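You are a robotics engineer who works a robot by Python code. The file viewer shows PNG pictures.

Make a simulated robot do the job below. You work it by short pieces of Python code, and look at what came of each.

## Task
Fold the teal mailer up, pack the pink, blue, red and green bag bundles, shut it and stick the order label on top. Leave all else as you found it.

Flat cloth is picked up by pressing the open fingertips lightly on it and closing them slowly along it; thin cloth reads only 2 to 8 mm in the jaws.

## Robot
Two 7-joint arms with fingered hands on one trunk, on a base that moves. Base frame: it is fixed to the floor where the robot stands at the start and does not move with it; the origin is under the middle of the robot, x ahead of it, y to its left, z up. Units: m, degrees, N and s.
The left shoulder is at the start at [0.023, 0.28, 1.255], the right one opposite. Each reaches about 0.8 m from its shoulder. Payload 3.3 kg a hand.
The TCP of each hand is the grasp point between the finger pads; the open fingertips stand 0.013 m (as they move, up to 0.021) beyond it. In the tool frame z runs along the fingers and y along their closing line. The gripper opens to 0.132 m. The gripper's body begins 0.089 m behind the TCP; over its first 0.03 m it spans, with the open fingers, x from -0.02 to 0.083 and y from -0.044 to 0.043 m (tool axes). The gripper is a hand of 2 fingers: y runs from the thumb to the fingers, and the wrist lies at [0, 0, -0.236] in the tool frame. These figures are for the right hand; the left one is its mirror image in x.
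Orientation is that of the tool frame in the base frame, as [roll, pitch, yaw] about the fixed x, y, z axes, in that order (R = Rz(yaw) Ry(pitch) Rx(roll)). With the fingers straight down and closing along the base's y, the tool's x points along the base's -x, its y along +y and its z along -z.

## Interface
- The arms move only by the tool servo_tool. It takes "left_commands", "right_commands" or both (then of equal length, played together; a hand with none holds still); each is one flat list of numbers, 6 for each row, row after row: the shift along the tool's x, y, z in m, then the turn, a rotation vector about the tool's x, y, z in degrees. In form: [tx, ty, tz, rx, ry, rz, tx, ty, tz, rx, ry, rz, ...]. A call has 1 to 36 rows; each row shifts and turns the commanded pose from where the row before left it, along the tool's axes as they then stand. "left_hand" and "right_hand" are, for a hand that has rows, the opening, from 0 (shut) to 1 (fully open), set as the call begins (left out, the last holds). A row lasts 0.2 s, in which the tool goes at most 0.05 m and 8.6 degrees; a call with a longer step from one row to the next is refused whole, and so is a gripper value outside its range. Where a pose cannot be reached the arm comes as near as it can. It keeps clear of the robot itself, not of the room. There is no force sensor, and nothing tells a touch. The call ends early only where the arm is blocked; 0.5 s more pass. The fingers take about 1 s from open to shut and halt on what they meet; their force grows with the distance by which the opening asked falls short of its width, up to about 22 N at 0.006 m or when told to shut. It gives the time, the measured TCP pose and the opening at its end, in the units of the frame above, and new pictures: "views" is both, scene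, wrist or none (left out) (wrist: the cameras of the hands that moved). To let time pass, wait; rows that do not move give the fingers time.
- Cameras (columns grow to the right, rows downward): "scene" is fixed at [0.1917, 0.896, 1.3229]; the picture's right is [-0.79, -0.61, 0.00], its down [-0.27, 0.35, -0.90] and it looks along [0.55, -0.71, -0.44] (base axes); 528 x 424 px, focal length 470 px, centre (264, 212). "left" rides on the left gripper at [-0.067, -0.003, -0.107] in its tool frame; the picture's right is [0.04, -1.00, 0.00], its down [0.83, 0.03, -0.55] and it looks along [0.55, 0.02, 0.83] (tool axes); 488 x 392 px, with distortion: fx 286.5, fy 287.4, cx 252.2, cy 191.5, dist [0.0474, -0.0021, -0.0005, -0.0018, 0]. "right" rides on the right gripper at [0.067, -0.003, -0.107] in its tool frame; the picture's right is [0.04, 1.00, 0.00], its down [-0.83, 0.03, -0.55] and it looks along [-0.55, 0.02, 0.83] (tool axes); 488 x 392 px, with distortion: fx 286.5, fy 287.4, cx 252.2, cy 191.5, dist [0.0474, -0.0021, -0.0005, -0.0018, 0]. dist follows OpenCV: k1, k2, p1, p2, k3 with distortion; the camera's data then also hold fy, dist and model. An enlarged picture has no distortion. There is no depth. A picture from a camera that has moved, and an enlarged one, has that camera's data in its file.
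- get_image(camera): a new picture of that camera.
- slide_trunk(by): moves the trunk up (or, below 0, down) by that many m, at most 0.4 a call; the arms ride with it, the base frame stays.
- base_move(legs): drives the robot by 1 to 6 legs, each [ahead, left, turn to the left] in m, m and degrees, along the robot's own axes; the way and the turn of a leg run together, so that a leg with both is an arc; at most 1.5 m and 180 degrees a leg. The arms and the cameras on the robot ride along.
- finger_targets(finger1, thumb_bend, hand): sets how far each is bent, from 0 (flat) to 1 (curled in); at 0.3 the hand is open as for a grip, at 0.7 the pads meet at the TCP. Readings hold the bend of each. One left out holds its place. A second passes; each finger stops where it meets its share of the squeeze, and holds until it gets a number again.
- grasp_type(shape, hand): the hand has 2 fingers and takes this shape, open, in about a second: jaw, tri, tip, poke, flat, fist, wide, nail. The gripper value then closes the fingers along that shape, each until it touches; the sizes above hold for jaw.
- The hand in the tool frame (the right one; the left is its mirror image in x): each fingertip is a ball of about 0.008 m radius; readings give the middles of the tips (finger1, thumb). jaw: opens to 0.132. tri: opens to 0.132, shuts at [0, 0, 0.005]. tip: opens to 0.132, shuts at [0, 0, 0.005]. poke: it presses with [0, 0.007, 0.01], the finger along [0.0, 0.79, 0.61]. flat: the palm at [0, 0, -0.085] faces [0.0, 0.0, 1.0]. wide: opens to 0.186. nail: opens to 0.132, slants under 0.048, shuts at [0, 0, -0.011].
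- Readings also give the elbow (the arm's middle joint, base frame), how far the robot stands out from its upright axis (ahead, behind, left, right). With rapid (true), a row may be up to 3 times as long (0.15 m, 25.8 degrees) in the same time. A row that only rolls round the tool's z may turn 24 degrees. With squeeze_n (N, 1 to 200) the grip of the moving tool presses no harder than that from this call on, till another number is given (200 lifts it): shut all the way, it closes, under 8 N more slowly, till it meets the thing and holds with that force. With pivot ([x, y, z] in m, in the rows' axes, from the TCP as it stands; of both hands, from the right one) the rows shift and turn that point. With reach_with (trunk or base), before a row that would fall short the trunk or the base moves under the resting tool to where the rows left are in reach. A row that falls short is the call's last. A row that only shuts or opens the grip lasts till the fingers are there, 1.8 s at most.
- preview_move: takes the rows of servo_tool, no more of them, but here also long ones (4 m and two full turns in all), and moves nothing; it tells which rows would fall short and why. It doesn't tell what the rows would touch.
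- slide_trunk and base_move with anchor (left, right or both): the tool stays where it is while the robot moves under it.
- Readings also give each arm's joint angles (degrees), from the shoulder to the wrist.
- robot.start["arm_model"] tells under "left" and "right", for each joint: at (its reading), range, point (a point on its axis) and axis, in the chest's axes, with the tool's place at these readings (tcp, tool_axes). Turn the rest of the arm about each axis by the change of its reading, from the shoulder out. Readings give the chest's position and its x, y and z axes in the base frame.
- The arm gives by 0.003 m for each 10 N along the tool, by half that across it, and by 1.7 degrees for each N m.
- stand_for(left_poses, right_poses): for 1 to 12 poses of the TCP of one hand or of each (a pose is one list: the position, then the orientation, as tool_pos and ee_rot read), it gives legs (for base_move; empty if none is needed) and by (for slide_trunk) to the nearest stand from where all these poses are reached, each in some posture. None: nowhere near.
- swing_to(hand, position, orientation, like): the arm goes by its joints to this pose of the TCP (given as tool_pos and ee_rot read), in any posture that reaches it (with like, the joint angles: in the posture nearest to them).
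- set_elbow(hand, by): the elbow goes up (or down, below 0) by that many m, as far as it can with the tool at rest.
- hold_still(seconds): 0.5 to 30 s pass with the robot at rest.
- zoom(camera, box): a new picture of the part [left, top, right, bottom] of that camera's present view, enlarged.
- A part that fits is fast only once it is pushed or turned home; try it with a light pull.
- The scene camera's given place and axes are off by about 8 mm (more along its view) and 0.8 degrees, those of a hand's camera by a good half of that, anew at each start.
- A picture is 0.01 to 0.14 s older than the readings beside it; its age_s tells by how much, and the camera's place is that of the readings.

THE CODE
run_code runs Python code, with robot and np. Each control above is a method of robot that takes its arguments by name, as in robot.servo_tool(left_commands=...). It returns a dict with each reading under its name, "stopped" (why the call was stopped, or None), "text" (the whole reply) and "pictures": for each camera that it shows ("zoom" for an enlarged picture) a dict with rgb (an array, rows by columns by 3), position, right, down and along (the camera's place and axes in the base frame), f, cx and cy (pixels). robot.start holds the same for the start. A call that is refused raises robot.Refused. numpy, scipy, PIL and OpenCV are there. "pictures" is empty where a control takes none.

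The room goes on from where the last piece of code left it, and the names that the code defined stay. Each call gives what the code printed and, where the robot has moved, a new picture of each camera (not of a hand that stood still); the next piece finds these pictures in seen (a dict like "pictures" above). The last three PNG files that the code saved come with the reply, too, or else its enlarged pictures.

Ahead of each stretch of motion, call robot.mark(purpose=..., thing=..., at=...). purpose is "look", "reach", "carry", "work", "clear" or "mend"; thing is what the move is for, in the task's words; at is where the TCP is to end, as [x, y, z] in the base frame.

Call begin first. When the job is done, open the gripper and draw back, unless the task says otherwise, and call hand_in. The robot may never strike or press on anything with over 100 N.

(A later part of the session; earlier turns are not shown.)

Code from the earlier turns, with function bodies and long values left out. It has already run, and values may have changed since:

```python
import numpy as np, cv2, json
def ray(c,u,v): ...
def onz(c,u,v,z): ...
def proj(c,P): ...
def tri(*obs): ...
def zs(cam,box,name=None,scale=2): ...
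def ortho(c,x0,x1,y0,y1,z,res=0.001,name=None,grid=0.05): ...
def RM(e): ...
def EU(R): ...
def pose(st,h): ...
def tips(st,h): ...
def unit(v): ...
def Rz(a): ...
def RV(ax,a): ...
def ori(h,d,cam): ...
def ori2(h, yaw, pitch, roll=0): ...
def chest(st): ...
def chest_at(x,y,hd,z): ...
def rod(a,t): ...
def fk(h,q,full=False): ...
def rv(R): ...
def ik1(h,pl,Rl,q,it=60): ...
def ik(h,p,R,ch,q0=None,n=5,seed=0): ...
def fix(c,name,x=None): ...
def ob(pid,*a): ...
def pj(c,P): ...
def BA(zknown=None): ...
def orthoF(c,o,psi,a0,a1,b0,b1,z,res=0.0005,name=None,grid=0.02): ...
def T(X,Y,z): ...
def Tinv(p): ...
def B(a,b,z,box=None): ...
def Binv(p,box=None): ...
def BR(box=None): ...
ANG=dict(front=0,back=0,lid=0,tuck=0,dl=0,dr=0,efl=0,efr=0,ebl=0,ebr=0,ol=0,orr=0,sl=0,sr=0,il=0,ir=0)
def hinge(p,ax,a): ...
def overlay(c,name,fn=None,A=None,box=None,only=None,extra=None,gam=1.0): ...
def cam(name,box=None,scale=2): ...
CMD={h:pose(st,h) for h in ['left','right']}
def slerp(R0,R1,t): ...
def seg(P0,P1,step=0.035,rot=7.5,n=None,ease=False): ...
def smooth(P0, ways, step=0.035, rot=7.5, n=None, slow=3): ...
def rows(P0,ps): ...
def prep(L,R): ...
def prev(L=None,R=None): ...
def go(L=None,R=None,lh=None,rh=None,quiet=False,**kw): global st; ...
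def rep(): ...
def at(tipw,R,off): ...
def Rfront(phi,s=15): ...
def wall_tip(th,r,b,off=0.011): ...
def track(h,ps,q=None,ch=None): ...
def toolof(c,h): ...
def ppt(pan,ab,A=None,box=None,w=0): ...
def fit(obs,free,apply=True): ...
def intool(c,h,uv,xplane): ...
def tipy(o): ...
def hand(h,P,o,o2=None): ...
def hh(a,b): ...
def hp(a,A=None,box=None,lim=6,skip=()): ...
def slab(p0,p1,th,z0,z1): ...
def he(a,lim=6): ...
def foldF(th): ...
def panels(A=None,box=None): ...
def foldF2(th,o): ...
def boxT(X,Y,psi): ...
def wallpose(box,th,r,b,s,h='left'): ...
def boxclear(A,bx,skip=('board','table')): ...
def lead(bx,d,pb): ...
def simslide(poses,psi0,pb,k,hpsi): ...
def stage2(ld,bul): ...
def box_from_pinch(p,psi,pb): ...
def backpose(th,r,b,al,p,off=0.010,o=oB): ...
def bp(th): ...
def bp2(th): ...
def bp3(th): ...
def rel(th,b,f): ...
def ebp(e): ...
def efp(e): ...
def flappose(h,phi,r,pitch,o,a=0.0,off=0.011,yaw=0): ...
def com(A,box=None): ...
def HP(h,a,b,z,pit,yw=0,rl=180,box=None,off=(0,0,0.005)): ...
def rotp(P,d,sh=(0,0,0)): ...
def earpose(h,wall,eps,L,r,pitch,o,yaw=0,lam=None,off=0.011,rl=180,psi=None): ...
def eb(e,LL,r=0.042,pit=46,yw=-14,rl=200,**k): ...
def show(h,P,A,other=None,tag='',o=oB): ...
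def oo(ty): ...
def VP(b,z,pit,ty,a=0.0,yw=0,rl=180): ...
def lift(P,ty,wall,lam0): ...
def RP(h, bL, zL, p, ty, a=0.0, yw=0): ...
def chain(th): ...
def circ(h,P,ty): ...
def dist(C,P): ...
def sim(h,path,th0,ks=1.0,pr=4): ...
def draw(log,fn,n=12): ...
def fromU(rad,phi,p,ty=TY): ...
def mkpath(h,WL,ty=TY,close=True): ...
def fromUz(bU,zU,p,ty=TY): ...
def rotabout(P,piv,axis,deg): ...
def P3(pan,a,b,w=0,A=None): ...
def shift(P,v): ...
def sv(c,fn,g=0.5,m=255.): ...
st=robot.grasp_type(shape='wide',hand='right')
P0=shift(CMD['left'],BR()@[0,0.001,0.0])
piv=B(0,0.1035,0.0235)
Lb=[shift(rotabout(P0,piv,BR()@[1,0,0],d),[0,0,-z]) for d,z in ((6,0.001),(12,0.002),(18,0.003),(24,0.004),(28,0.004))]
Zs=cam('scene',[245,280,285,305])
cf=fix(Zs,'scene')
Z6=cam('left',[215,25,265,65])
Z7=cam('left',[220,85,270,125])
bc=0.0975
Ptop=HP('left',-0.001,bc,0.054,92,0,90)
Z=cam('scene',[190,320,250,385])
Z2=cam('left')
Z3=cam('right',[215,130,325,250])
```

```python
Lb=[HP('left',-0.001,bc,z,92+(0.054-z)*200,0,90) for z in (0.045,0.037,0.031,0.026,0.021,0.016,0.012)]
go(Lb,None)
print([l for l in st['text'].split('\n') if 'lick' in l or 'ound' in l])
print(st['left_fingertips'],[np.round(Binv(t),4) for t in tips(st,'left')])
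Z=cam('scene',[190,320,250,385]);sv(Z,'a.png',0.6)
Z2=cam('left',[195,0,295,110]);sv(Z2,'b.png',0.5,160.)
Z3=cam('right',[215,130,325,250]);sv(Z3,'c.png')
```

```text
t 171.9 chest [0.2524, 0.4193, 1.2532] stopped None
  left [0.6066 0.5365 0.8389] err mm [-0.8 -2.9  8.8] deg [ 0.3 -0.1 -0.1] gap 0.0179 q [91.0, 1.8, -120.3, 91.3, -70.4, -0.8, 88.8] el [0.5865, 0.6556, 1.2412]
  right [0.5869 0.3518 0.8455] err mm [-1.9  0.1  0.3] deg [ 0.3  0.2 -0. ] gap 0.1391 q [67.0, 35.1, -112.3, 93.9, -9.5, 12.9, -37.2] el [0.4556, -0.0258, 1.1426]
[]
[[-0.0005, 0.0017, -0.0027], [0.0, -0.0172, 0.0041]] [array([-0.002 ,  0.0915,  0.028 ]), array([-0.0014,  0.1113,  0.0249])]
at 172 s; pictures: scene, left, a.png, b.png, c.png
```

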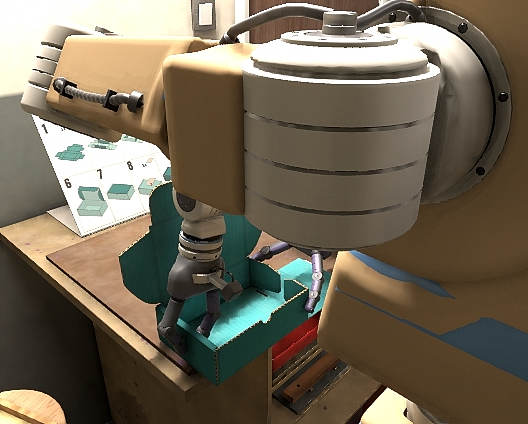

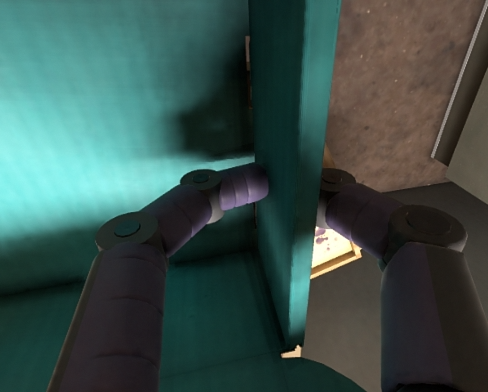

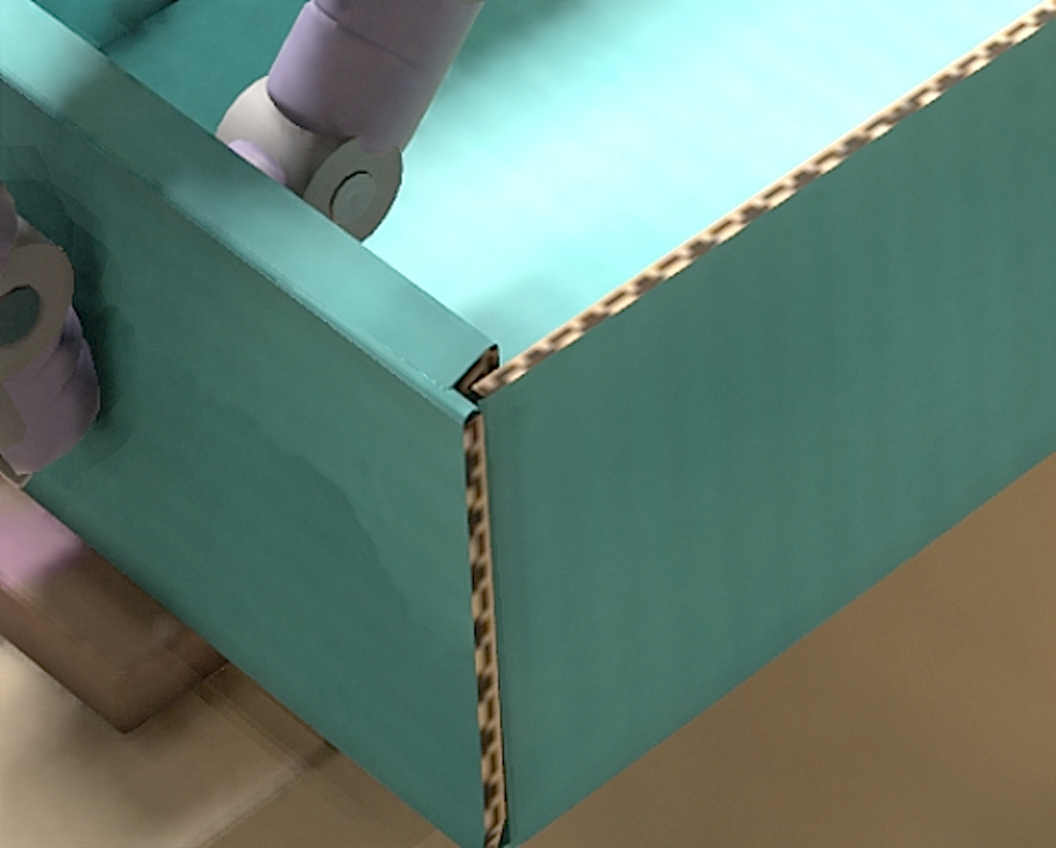

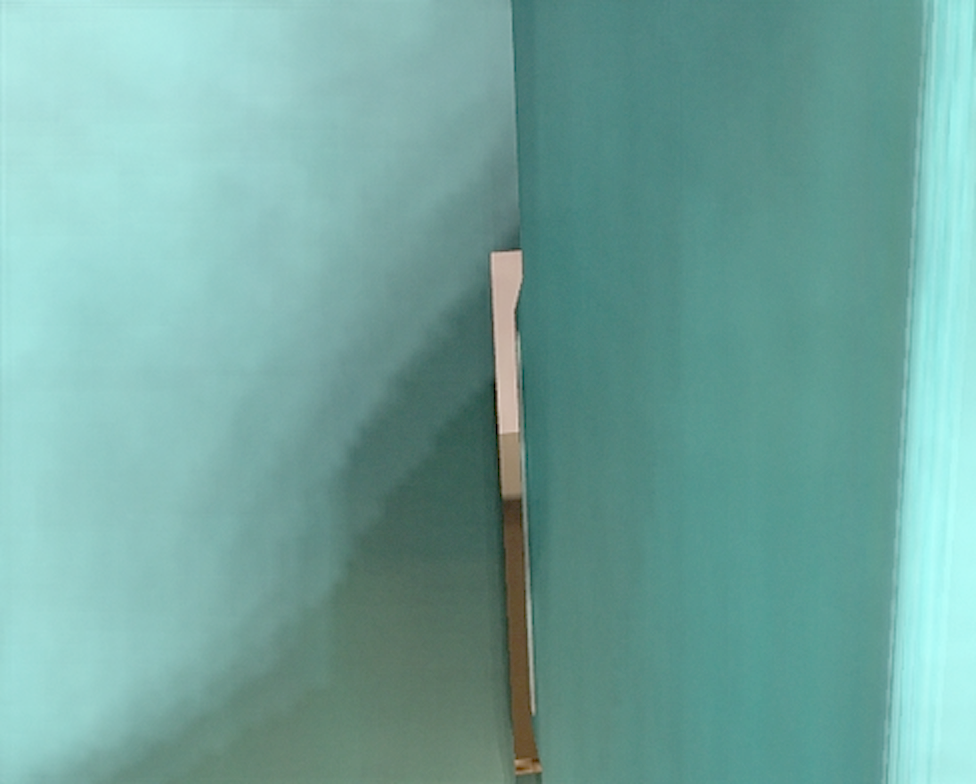

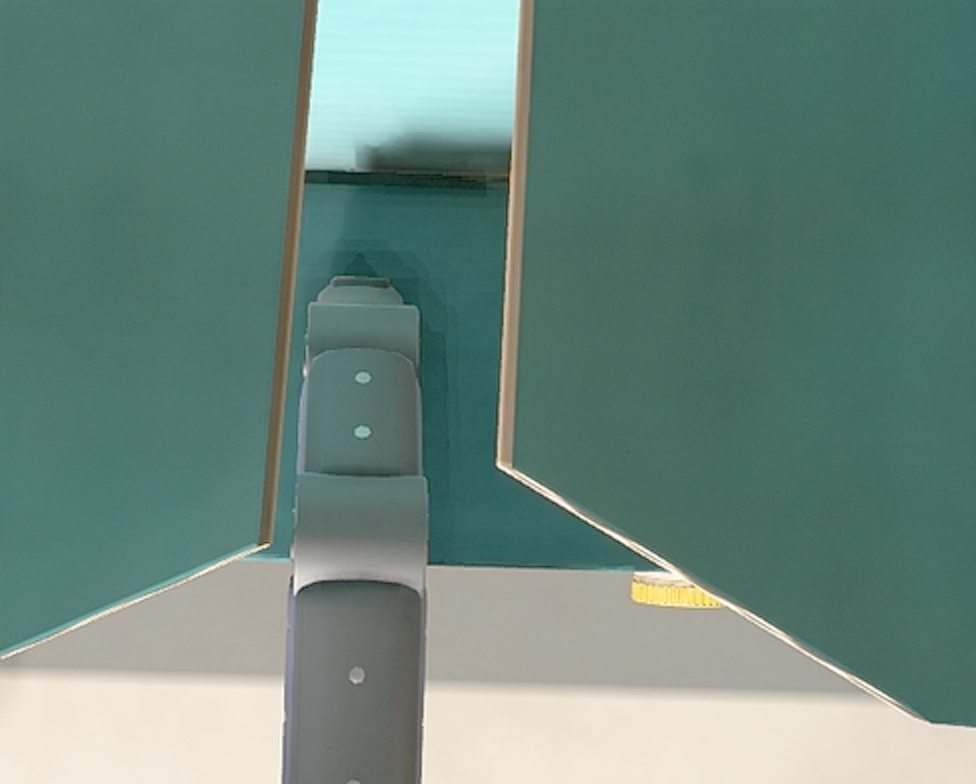

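```python
go([HP('left',-0.001,0.0985,0.016,100.4,0,90)],None,lh=0.24)
print(st['left_fingertips'],[np.round(Binv(t),4) for t in tips(st,'left')])
Z=cam('scene',[190,320,250,385]);sv(Z,'a.png',0.6)
Z2=cam('left');sv(Z2,'b.png',0.5,200.)
Z3=cam('right',[215,130,325,250]);sv(Z3,'c.png')
```

```text
t 172.6 chest [0.2539, 0.4203, 1.2523] stopped None
  left [0.6057 0.5387 0.8334] err mm [-1.8 -1.7 -0.7] deg [ 0.2  0.2 -0.2] gap 0.0245 q [90.5, 2.0, -120.6, 91.5, -70.0, -1.4, 88.8] el [0.5826, 0.6526, 1.2399]
  right [0.5868 0.3536 0.8459] err mm [-2.   1.9  0.7] deg [0.4 0.2 0.1] gap 0.1391 q [67.1, 35.1, -112.3, 94.2, -9.5, 12.8, -37.3] el [0.4556, -0.0258, 1.1426]
[[0.0001, 0.007, -0.0012], [-0.0003, -0.0221, 0.0037]] [array([-0.0025,  0.0886,  0.0201]), array([-0.0028,  0.1181,  0.0206])]
at 173 s; pictures: scene, left, a.png, b.png, c.png
```

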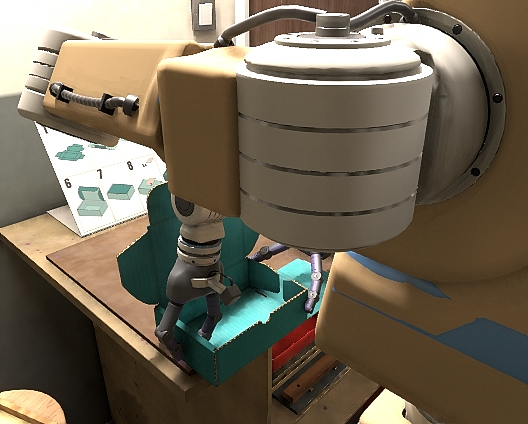

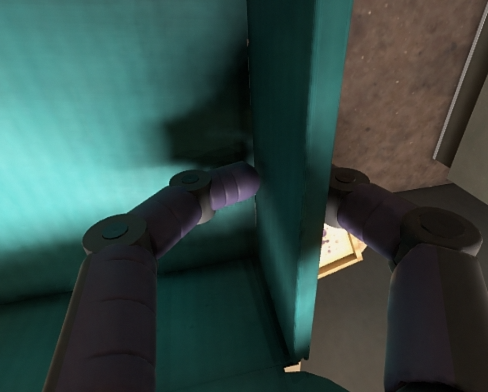

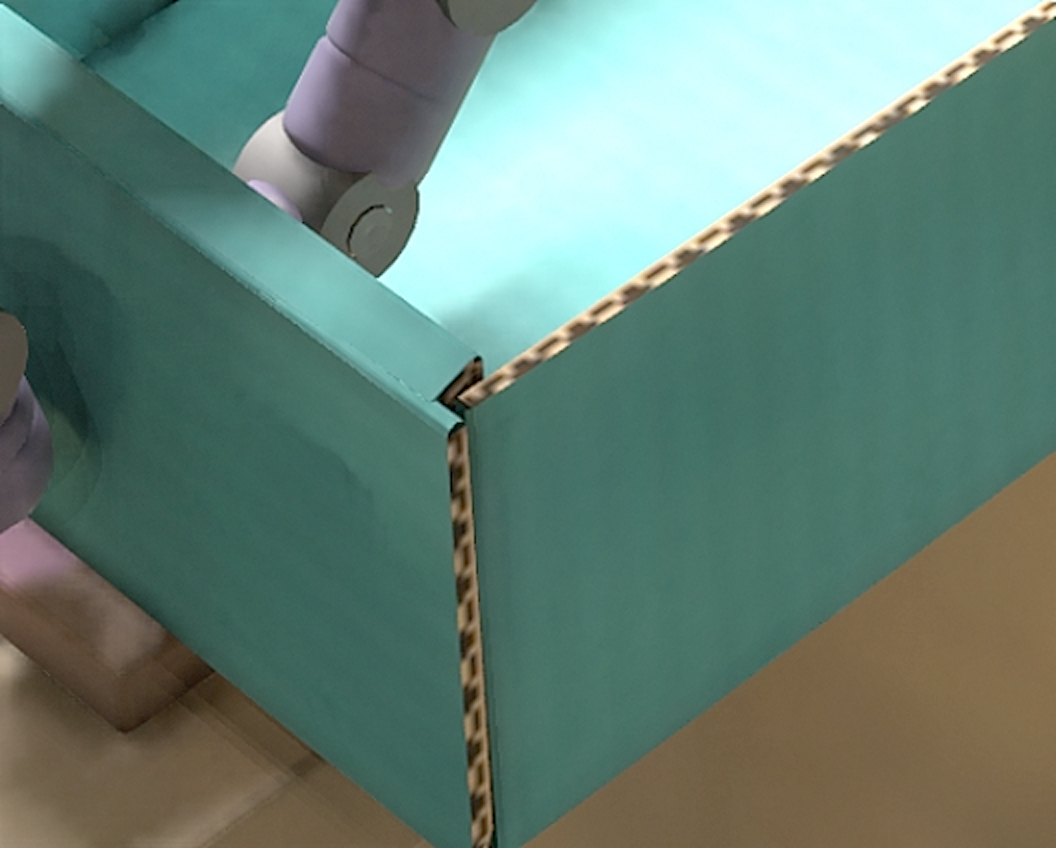

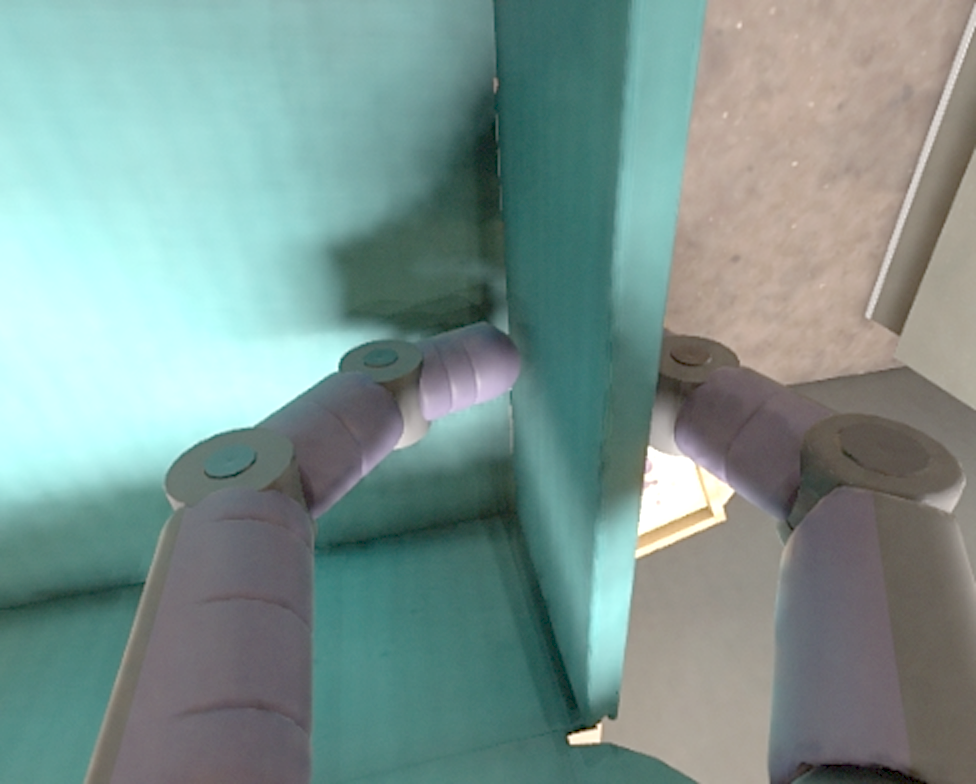

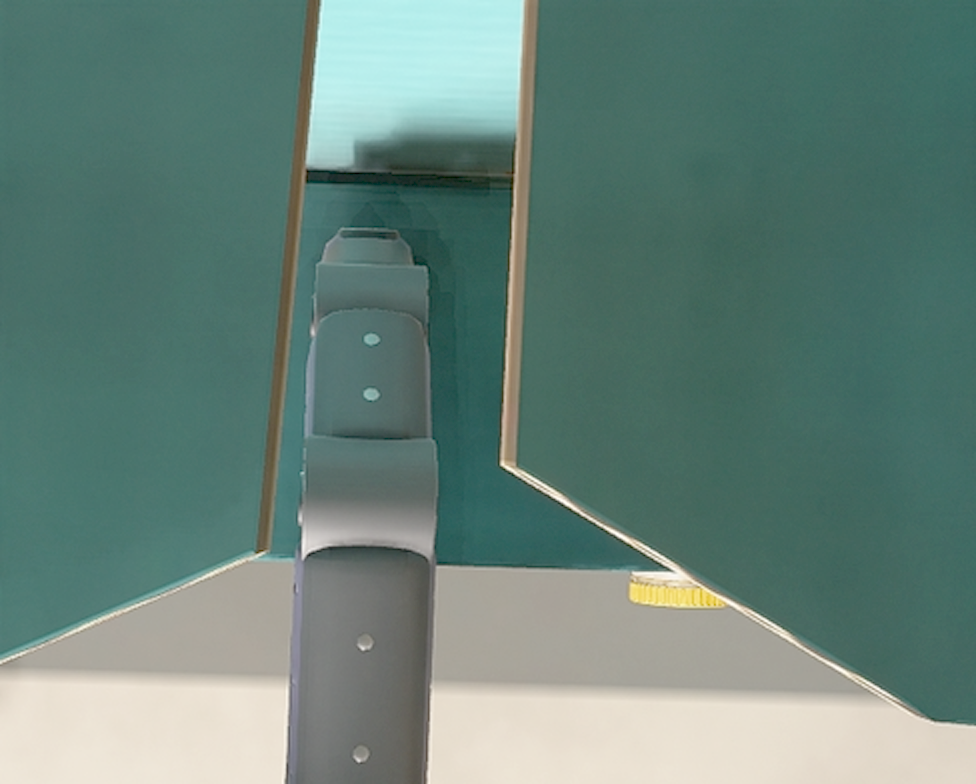

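```python
go([HP('left',-0.001,0.097,0.017,101,0,90),HP('left',-0.001,0.096,0.018,102,0,90)],None,lh=0.27)
print(st['left_fingertips'],[np.round(Binv(t),4) for t in tips(st,'left')])
Z2=cam('left');sv(Z2,'a.png',0.5,200.)
Z6=cam('left',[215,15,315,115]);sv(Z6,'b.png',0.5,160.)
Z3=cam('right',[215,130,325,250]);sv(Z3,'c.png')
```

```text
t 174.1 chest [0.2536, 0.4201, 1.2525] stopped None
  left [0.6066 0.5369 0.8361] err mm [-0.6 -0.9  0. ] deg [ 0.   0.4 -0.1] gap 0.0347 q [90.6, 0.3, -120.7, 90.0, -71.3, -0.5, 89.1] el [0.5826, 0.6454, 1.2391]
  right [0.5885 0.3522 0.8452] err mm [-0.3  0.5 -0. ] deg [0.4 0.2 0.1] gap 0.1391 q [67.1, 35.2, -112.3, 94.2, -9.5, 12.8, -37.3] el [0.4555, -0.0281, 1.144]
[[0.0004, 0.0264, 0.0055], [-0.0001, -0.0259, 0.0052]] [array([-0.0013,  0.0693,  0.012 ]), array([-0.0015,  0.1204,  0.0232])]
at 174 s; pictures: scene, left, a.png, b.png, c.png
```

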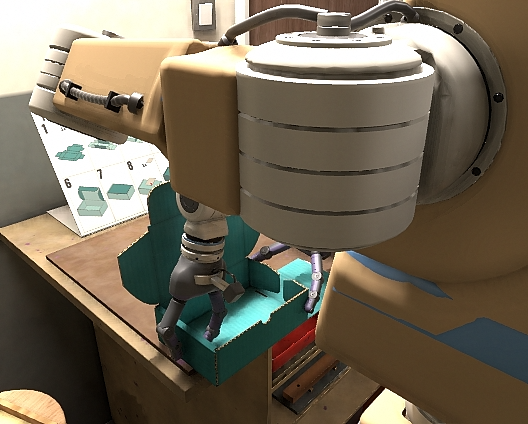

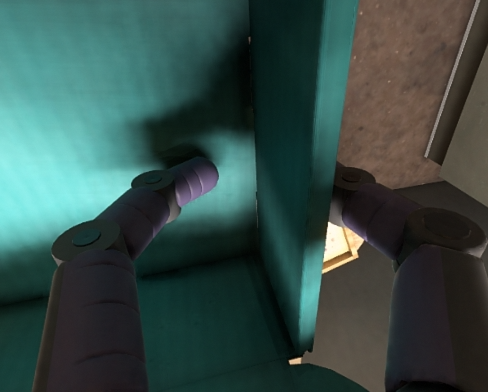

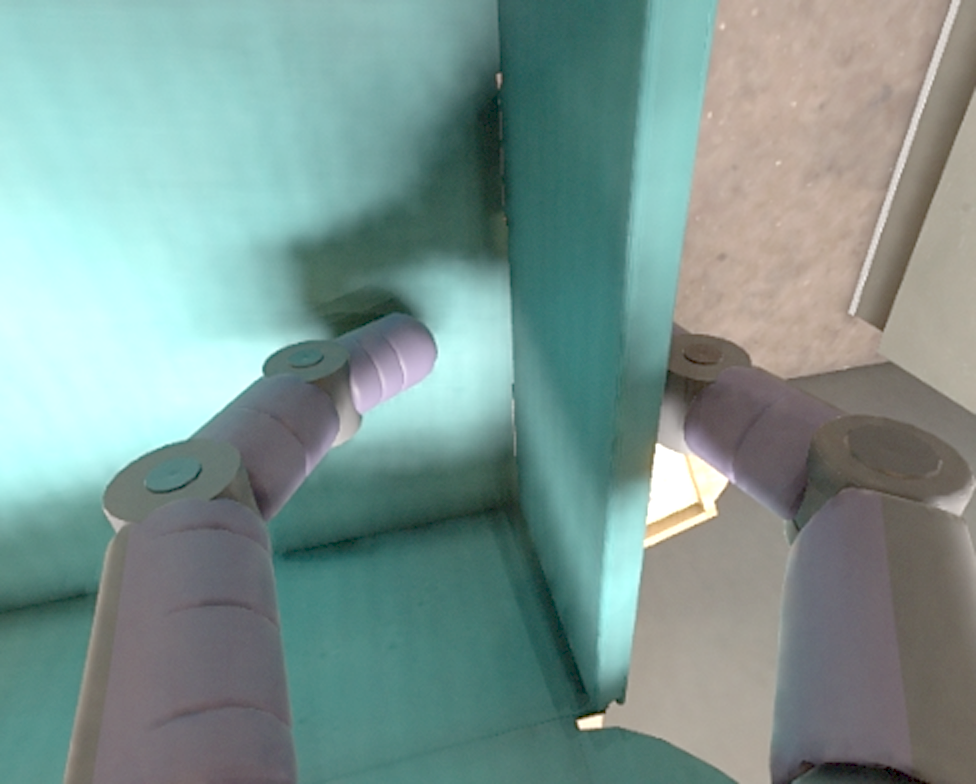

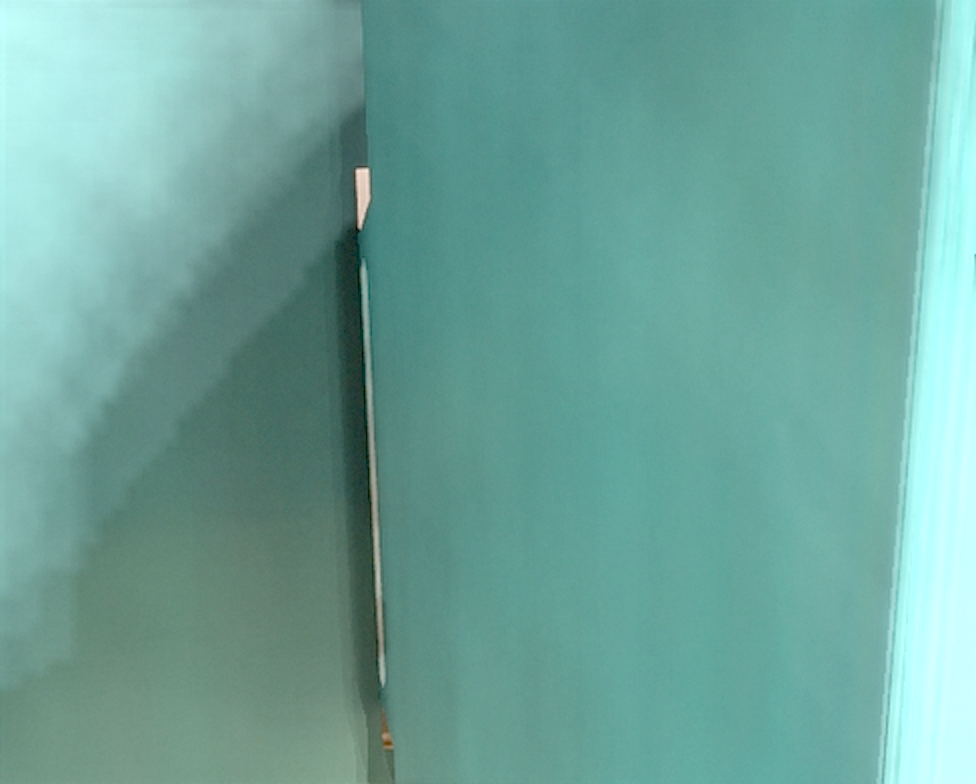

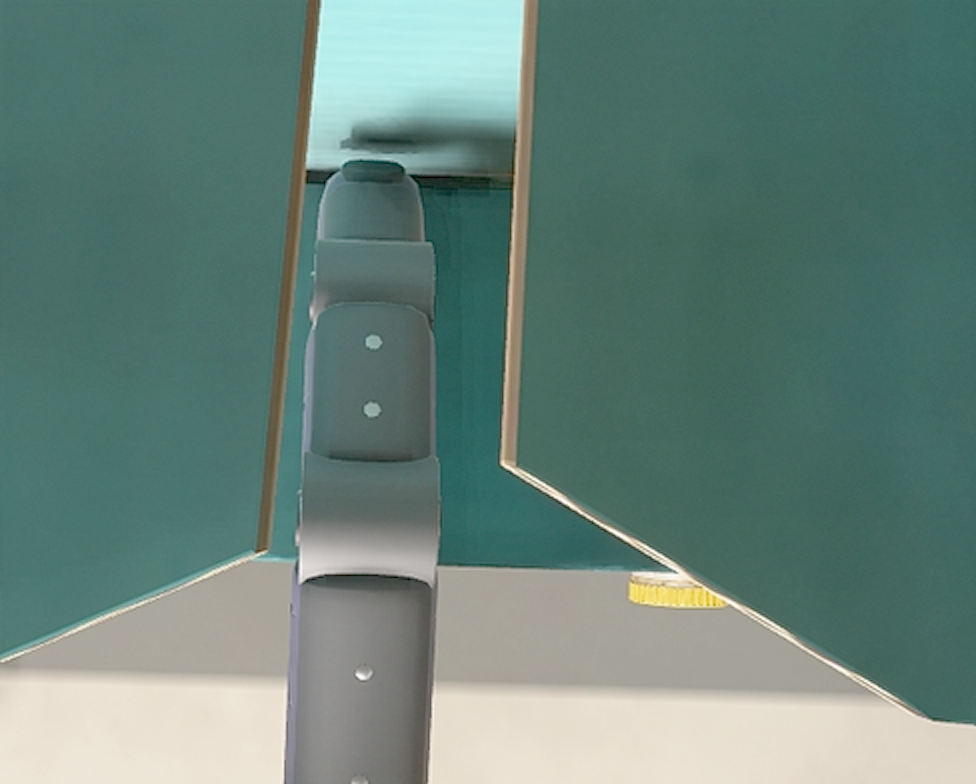

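```python
Pu=HP('left',0.006,0.0965,0.088,90,0,90)
Lb=smooth(CMD['left'],[HP('left',0.0,0.099,0.05,96,0,90),Pu],step=0.025,rot=7,slow=0)
Lr=[HP('left',0.006,0.0965,0.088,90,0,r) for r in (112.5,135,157.5,180)]
Ld=[HP('left',0.006,0.0965,0.082,90,0,180)]
for P in Lb+Lr+Ld: a=hand('left',P,0.27);print(np.round(Binv(P[0]),3),hp(a,lim=5))
robot.mark(purpose='reach',thing='teal mailer: top of the left wall',at=list(map(float,Ld[-1][0])))
go(Lb+Lr+Ld,None)
print([np.round(Binv(t),4) for t in tips(st,'left')])
ANG.update(front=91,back=88)
S=cam('scene',[140,270,280,390]);overlay(S,'scene','a.png',gam=0.7);Lc=cam('left');overlay(Lc,'left','b.png',gam=0.6);Rc=cam('right');overlay(Rc,'right','c.png',gam=0.6)
```

```text
[0.    0.097 0.046] []
[0.002 0.098 0.07 ] []
[0.006 0.096 0.093] []
[0.006 0.096 0.093] []
[0.006 0.096 0.093] []
[0.006 0.096 0.093] [('dl', 'th l0', 1)]
[0.006 0.096 0.093] [('lid', 'th l0', -2), ('dl', 'th l0', -3)]
[0.006 0.096 0.087] [('lid', 'th l0', -2), ('dl', 'th l0', -3)]
t 176.2 chest [0.2543, 0.4207, 1.2543] stopped None
  left [0.6142 0.537  0.8995] err mm [-0.1 -1.5 -0.7] deg [0.2 0.3 0.1] gap 0.0347 q [105.1, 12.0, -123.6, 105.5, -57.3, 5.9, 0.4] el [0.5833, 0.7089, 1.3144]
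  right [0.5885 0.3525 0.8451] err mm [-0.3  0.8 -0.1] deg [0.3 0.2 0.1] gap 0.1391 q [66.8, 35.0, -112.4, 93.8, -9.3, 13.0, -37.5] el [0.4541, -0.0258, 1.1448]
[array([-0.0204,  0.0945,  0.0809]), array([0.0319, 0.0951, 0.081 ])]
at 176 s; pictures: scene, left, a.png, b.png, c.png
```

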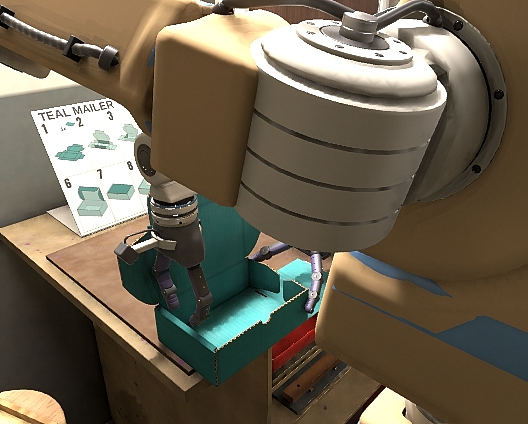

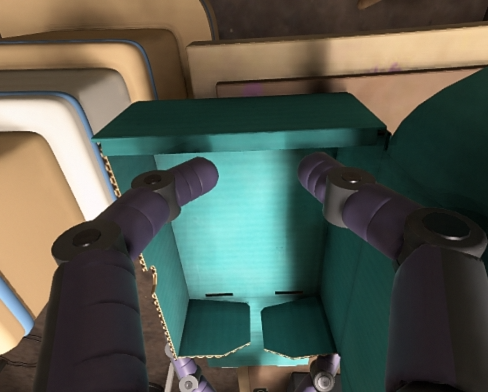

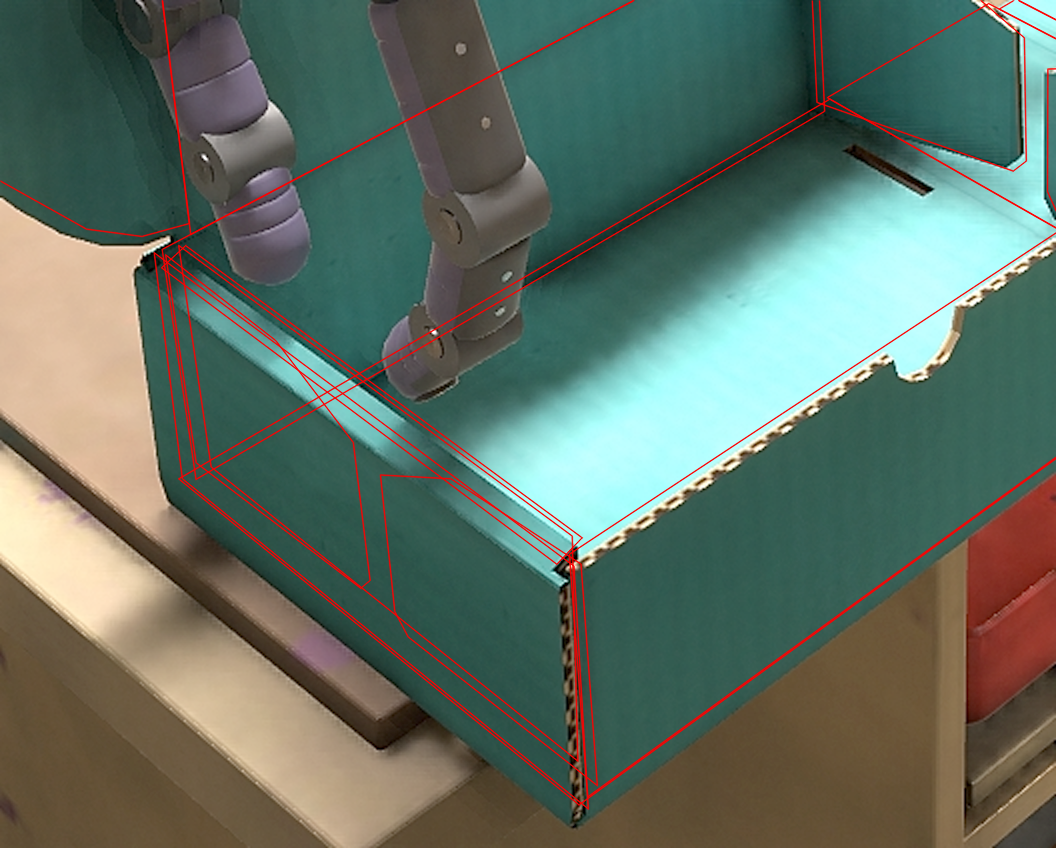

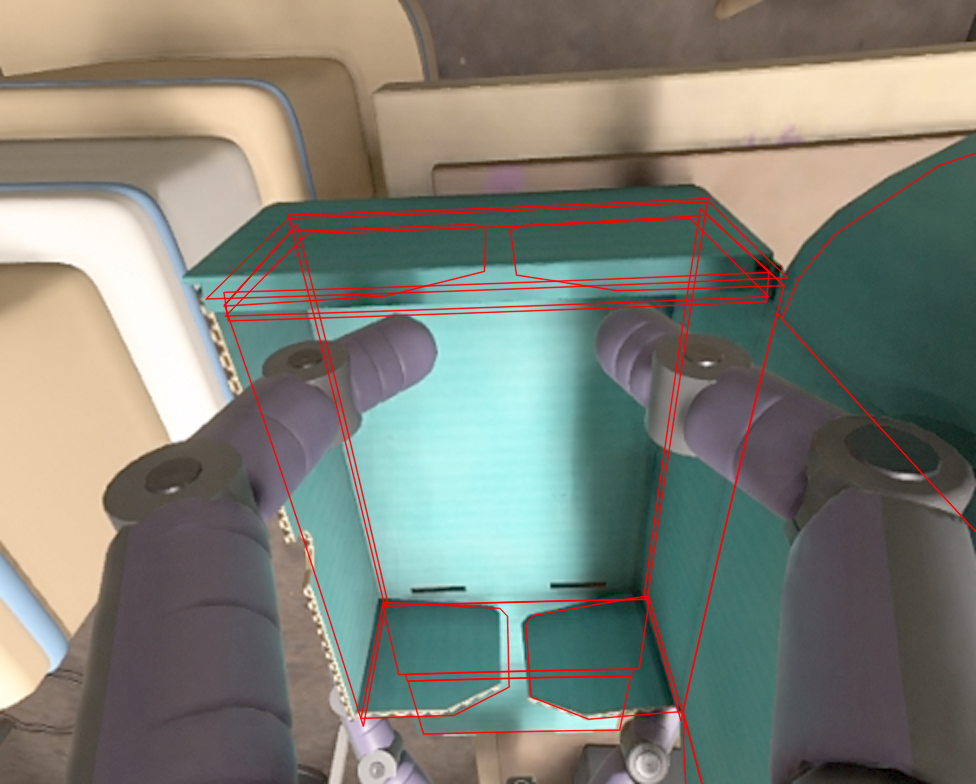

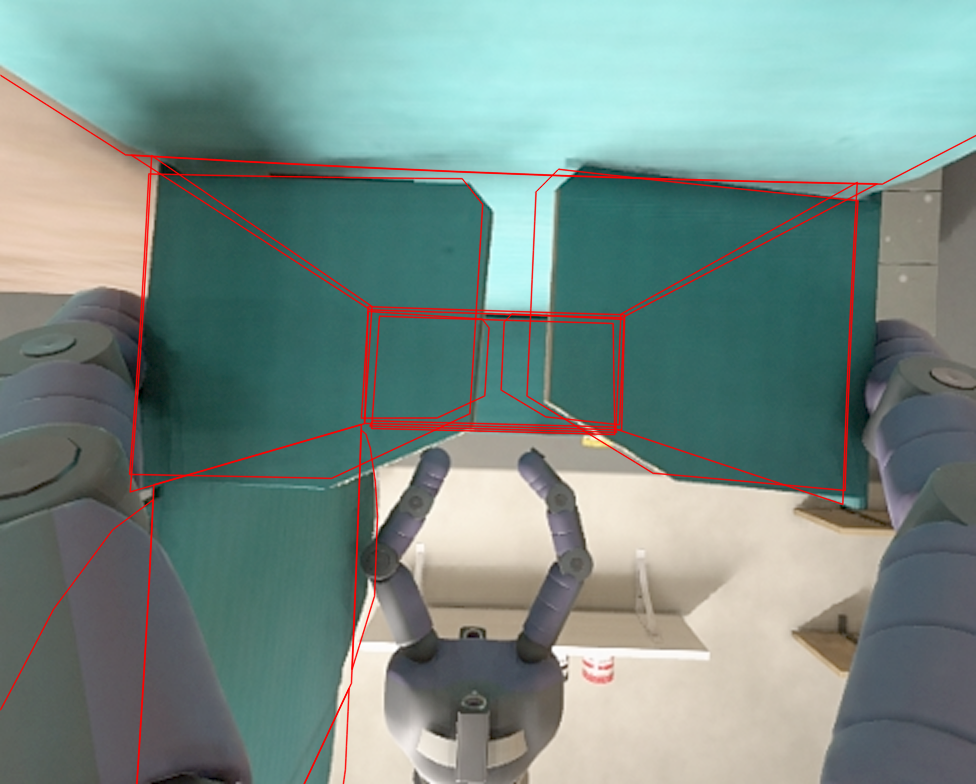

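```python
fit([('scene',S,(576,826),'base',(-.0705,.104,-.003)),('scene',S,(563,586),'ol',(-.0705,.1675,-.0015)),('scene',S,(845,150),'base',(.051,-.095)),('scene',S,(932,189),'base',(.022,-.099)),('scene',S,(137,268),'ol',(.0705,.1675,-.003)),
('left',Lc,(186,277),'ol',(-.0705,.1675,-.003)),('left',Lc,(265,203),'ol',(-.0705,.1045,-.003)),('left',Lc,(697,184),'ol',(.0705,.1045,-.003)),('left',Lc,(413,590),'base',(-.051,-.097)),('left',Lc,(605,583),'base',(.051,-.097)),
('right',Rc,(548,403),'efr',(-.114,-.166,-.0015)),('right',Rc,(557,190),'efr',(-.077,-.166,-.003)),('right',Rc,(490,213),'ebr',(.077,-.166,-.003)),('right',Rc,(865,507),'front',(-.1325,-.1005,-.003)),('right',Rc,(880,196),'front',(-.0715,-.1005,-.003))],['x','y','psi','front','back','efr','ebr','ol'])
print([np.round(Binv(t),4) for t in tips(st,'left')], Binv(P3('sl',0,.1745,-.003)))
```

```text
delta {'x': np.float64(-2.4), 'y': np.float64(3.5), 'psi': np.float64(0.3), 'front': np.float64(-0.8), 'back': np.float64(-1.3), 'efr': np.float64(-3.4), 'ebr': np.float64(-0.2), 'ol': np.float64(0.0)} res mm [ 1.4  2.   0.9 -0.   1.8  0.2  2.9  0.3  0.1  1.  -0.5 -0.1  3.1 -0.7  2.1 -0.7 -0.1  1.6  2.2  2.3  0.1 -0.2  0.1  0.2  0.  -0.  -0.1 -1.1 -1.6
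  0.6]
{'c': array([0.5955, 0.4468]), 'psi': np.float64(-5.984681246397932)} [ 0.0152 -0.113   0.    ] {'front': 90.2, 'back': 86.7, 'lid': 1.9, 'efl': 90.0, 'efr': 78.0, 'ebl': 90.0, 'ebr': 79.0, 'ol': 90.1, 'sl': 70.0, 'il': 110.0, 'roll': -0.1, 'dz': 0.0}
[array([-0.0173,  0.0914,  0.0809]), array([0.035 , 0.0917, 0.081 ])] [0.     0.0979 0.0658]
at 176 s; pictures: none, as the robot has not moved
```

```python
robot.mark(purpose='work',thing='teal mailer: press the left wall top down, tabs into the slots',at=list(map(float,HP('left',0.005,0.0985,0.066,90,0,180)[0])))
go([HP('left',0.005,0.0985,z,90,0,180) for z in (0.082,0.077,0.073,0.069,0.066)],None)
print([l for l in st['text'].split('\n') if 'lick' in l or 'ound' in l]);print(st['left_fingertips'],[np.round(Binv(t),4) for t in tips(st,'left')])
Z=cam('scene',[190,320,250,385]);sv(Z,'a.png',0.6)
Z2=cam('left',[80,80,400,200]);sv(Z2,'b.png',0.5,200.)
Z3=cam('right',[205,130,315,250]);sv(Z3,'c.png')
```

```text
t 177.7 chest [0.2516, 0.4205, 1.2556] stopped None
  left [0.6105 0.5435 0.8922] err mm [-0.3 -0.7  8. ] deg [ 0.3 -0.  -0.1] gap 0.0393 q [103.8, 12.9, -124.1, 106.1, -56.9, 4.0, 0.2] el [0.5859, 0.7112, 1.3074]
  right [0.5882 0.3524 0.8449] err mm [-0.6  0.7 -0.3] deg [0.4 0.2 0.1] gap 0.1391 q [66.8, 34.8, -112.3, 93.3, -9.3, 13.3, -37.5] el [0.4538, -0.0257, 1.1454]
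[]
[[-0.0004, 0.0259, 0.004], [0.0, -0.0254, 0.004]] [array([-0.0211,  0.0982,  0.075 ]), array([0.0302, 0.0977, 0.075 ])]
at 178 s; pictures: scene, left, a.png, b.png, c.png
```

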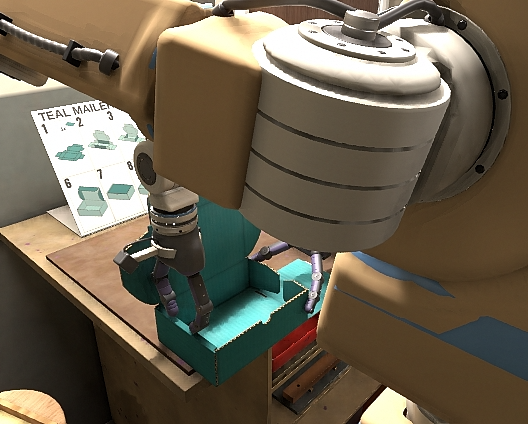

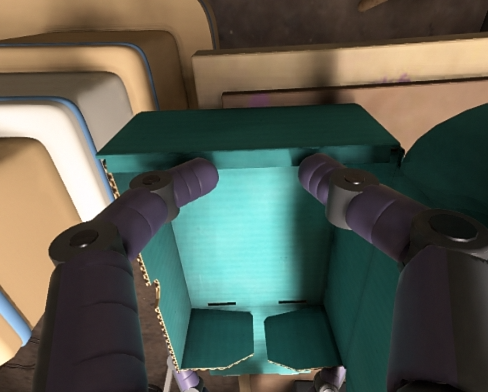

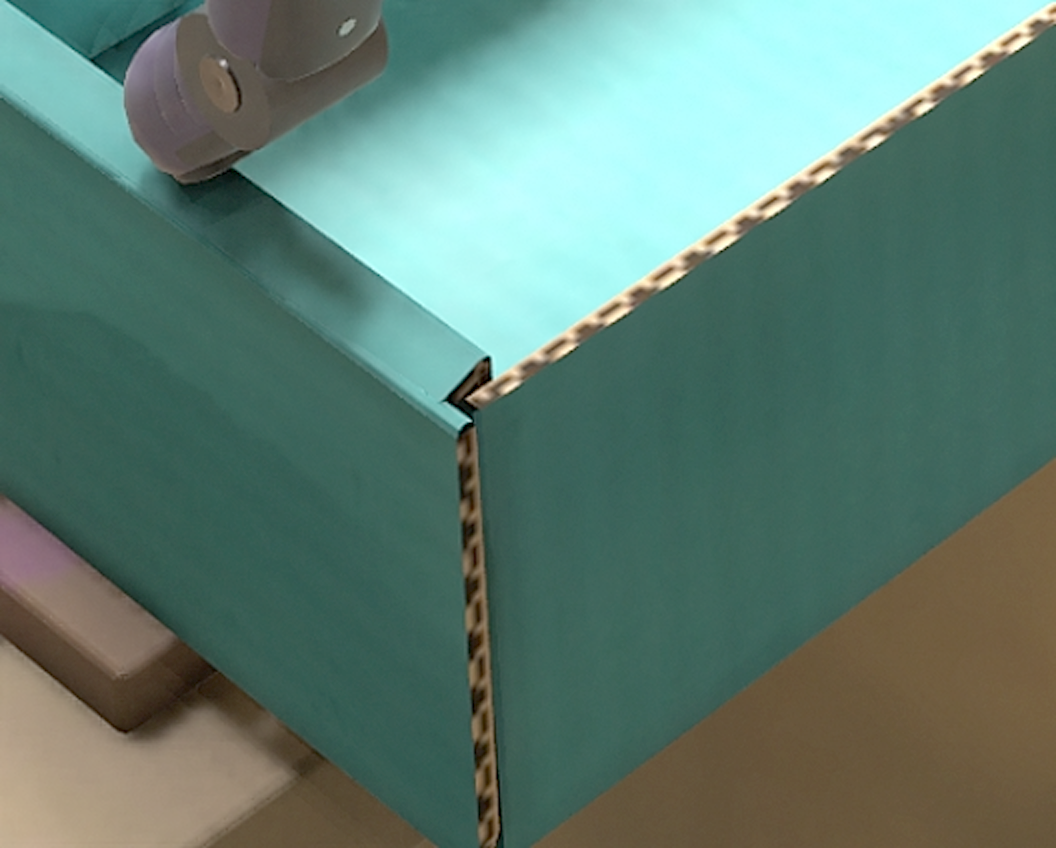

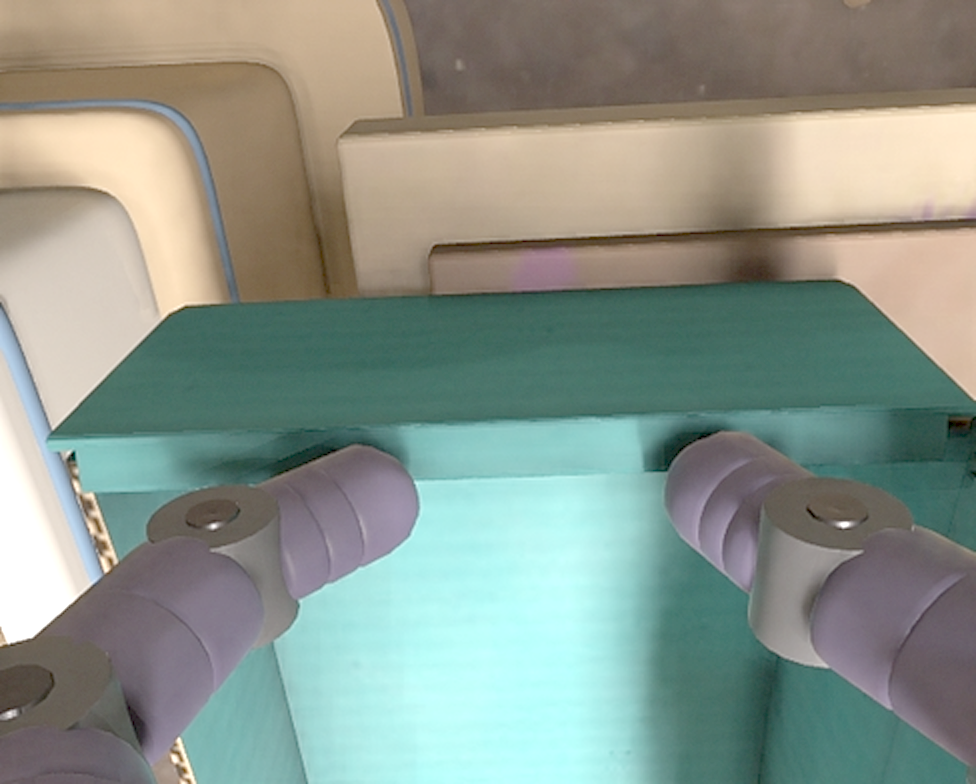

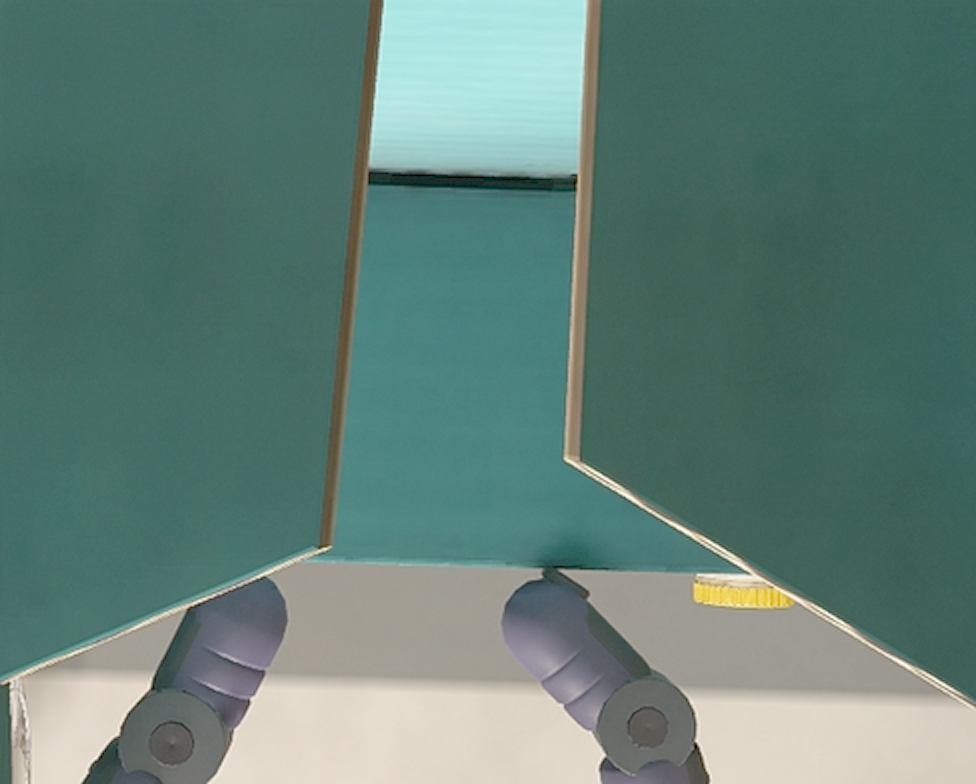

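```python
go([HP('left',0.005,0.0980,z,90,0,180) for z in (0.063,0.0605)],None)
print([l for l in st['text'].split('\n') if 'lick' in l or 'ound' in l]);print(st['left_fingertips'],[np.round(Binv(t),4) for t in tips(st,'left')])
Z=cam('scene',[190,320,250,385]);sv(Z,'a.png',0.6)
Z3=cam('right',[235,135,285,175]);sv(Z3,'c.png')
Z2=cam('left',[80,130,150,190]);sv(Z2,'b.png',0.5,200.)
```

```text
t 178.6 chest [0.2521, 0.4216, 1.2559] stopped None
  left [0.6125 0.5417 0.8896] err mm [ 1.8 -2.  10.9] deg [ 0.  -0.8 -0. ] gap 0.0311 q [103.5, 12.6, -124.2, 106.1, -56.8, 3.0, 0.4] el [0.5867, 0.7111, 1.304]
  right [0.5881 0.3522 0.845 ] err mm [-0.7  0.5 -0.2] deg [0.4 0.2 0.1] gap 0.139 q [66.8, 34.8, -112.3, 93.2, -9.4, 13.4, -37.4] el [0.4538, -0.0257, 1.1454]
[]
[[-0.0003, 0.0174, 0.002], [-0.0005, -0.0192, 0.002]] [array([-0.0104,  0.0965,  0.0742]), array([0.0262, 0.0967, 0.0747])]
at 179 s; pictures: scene, left, a.png, c.png, b.png
```

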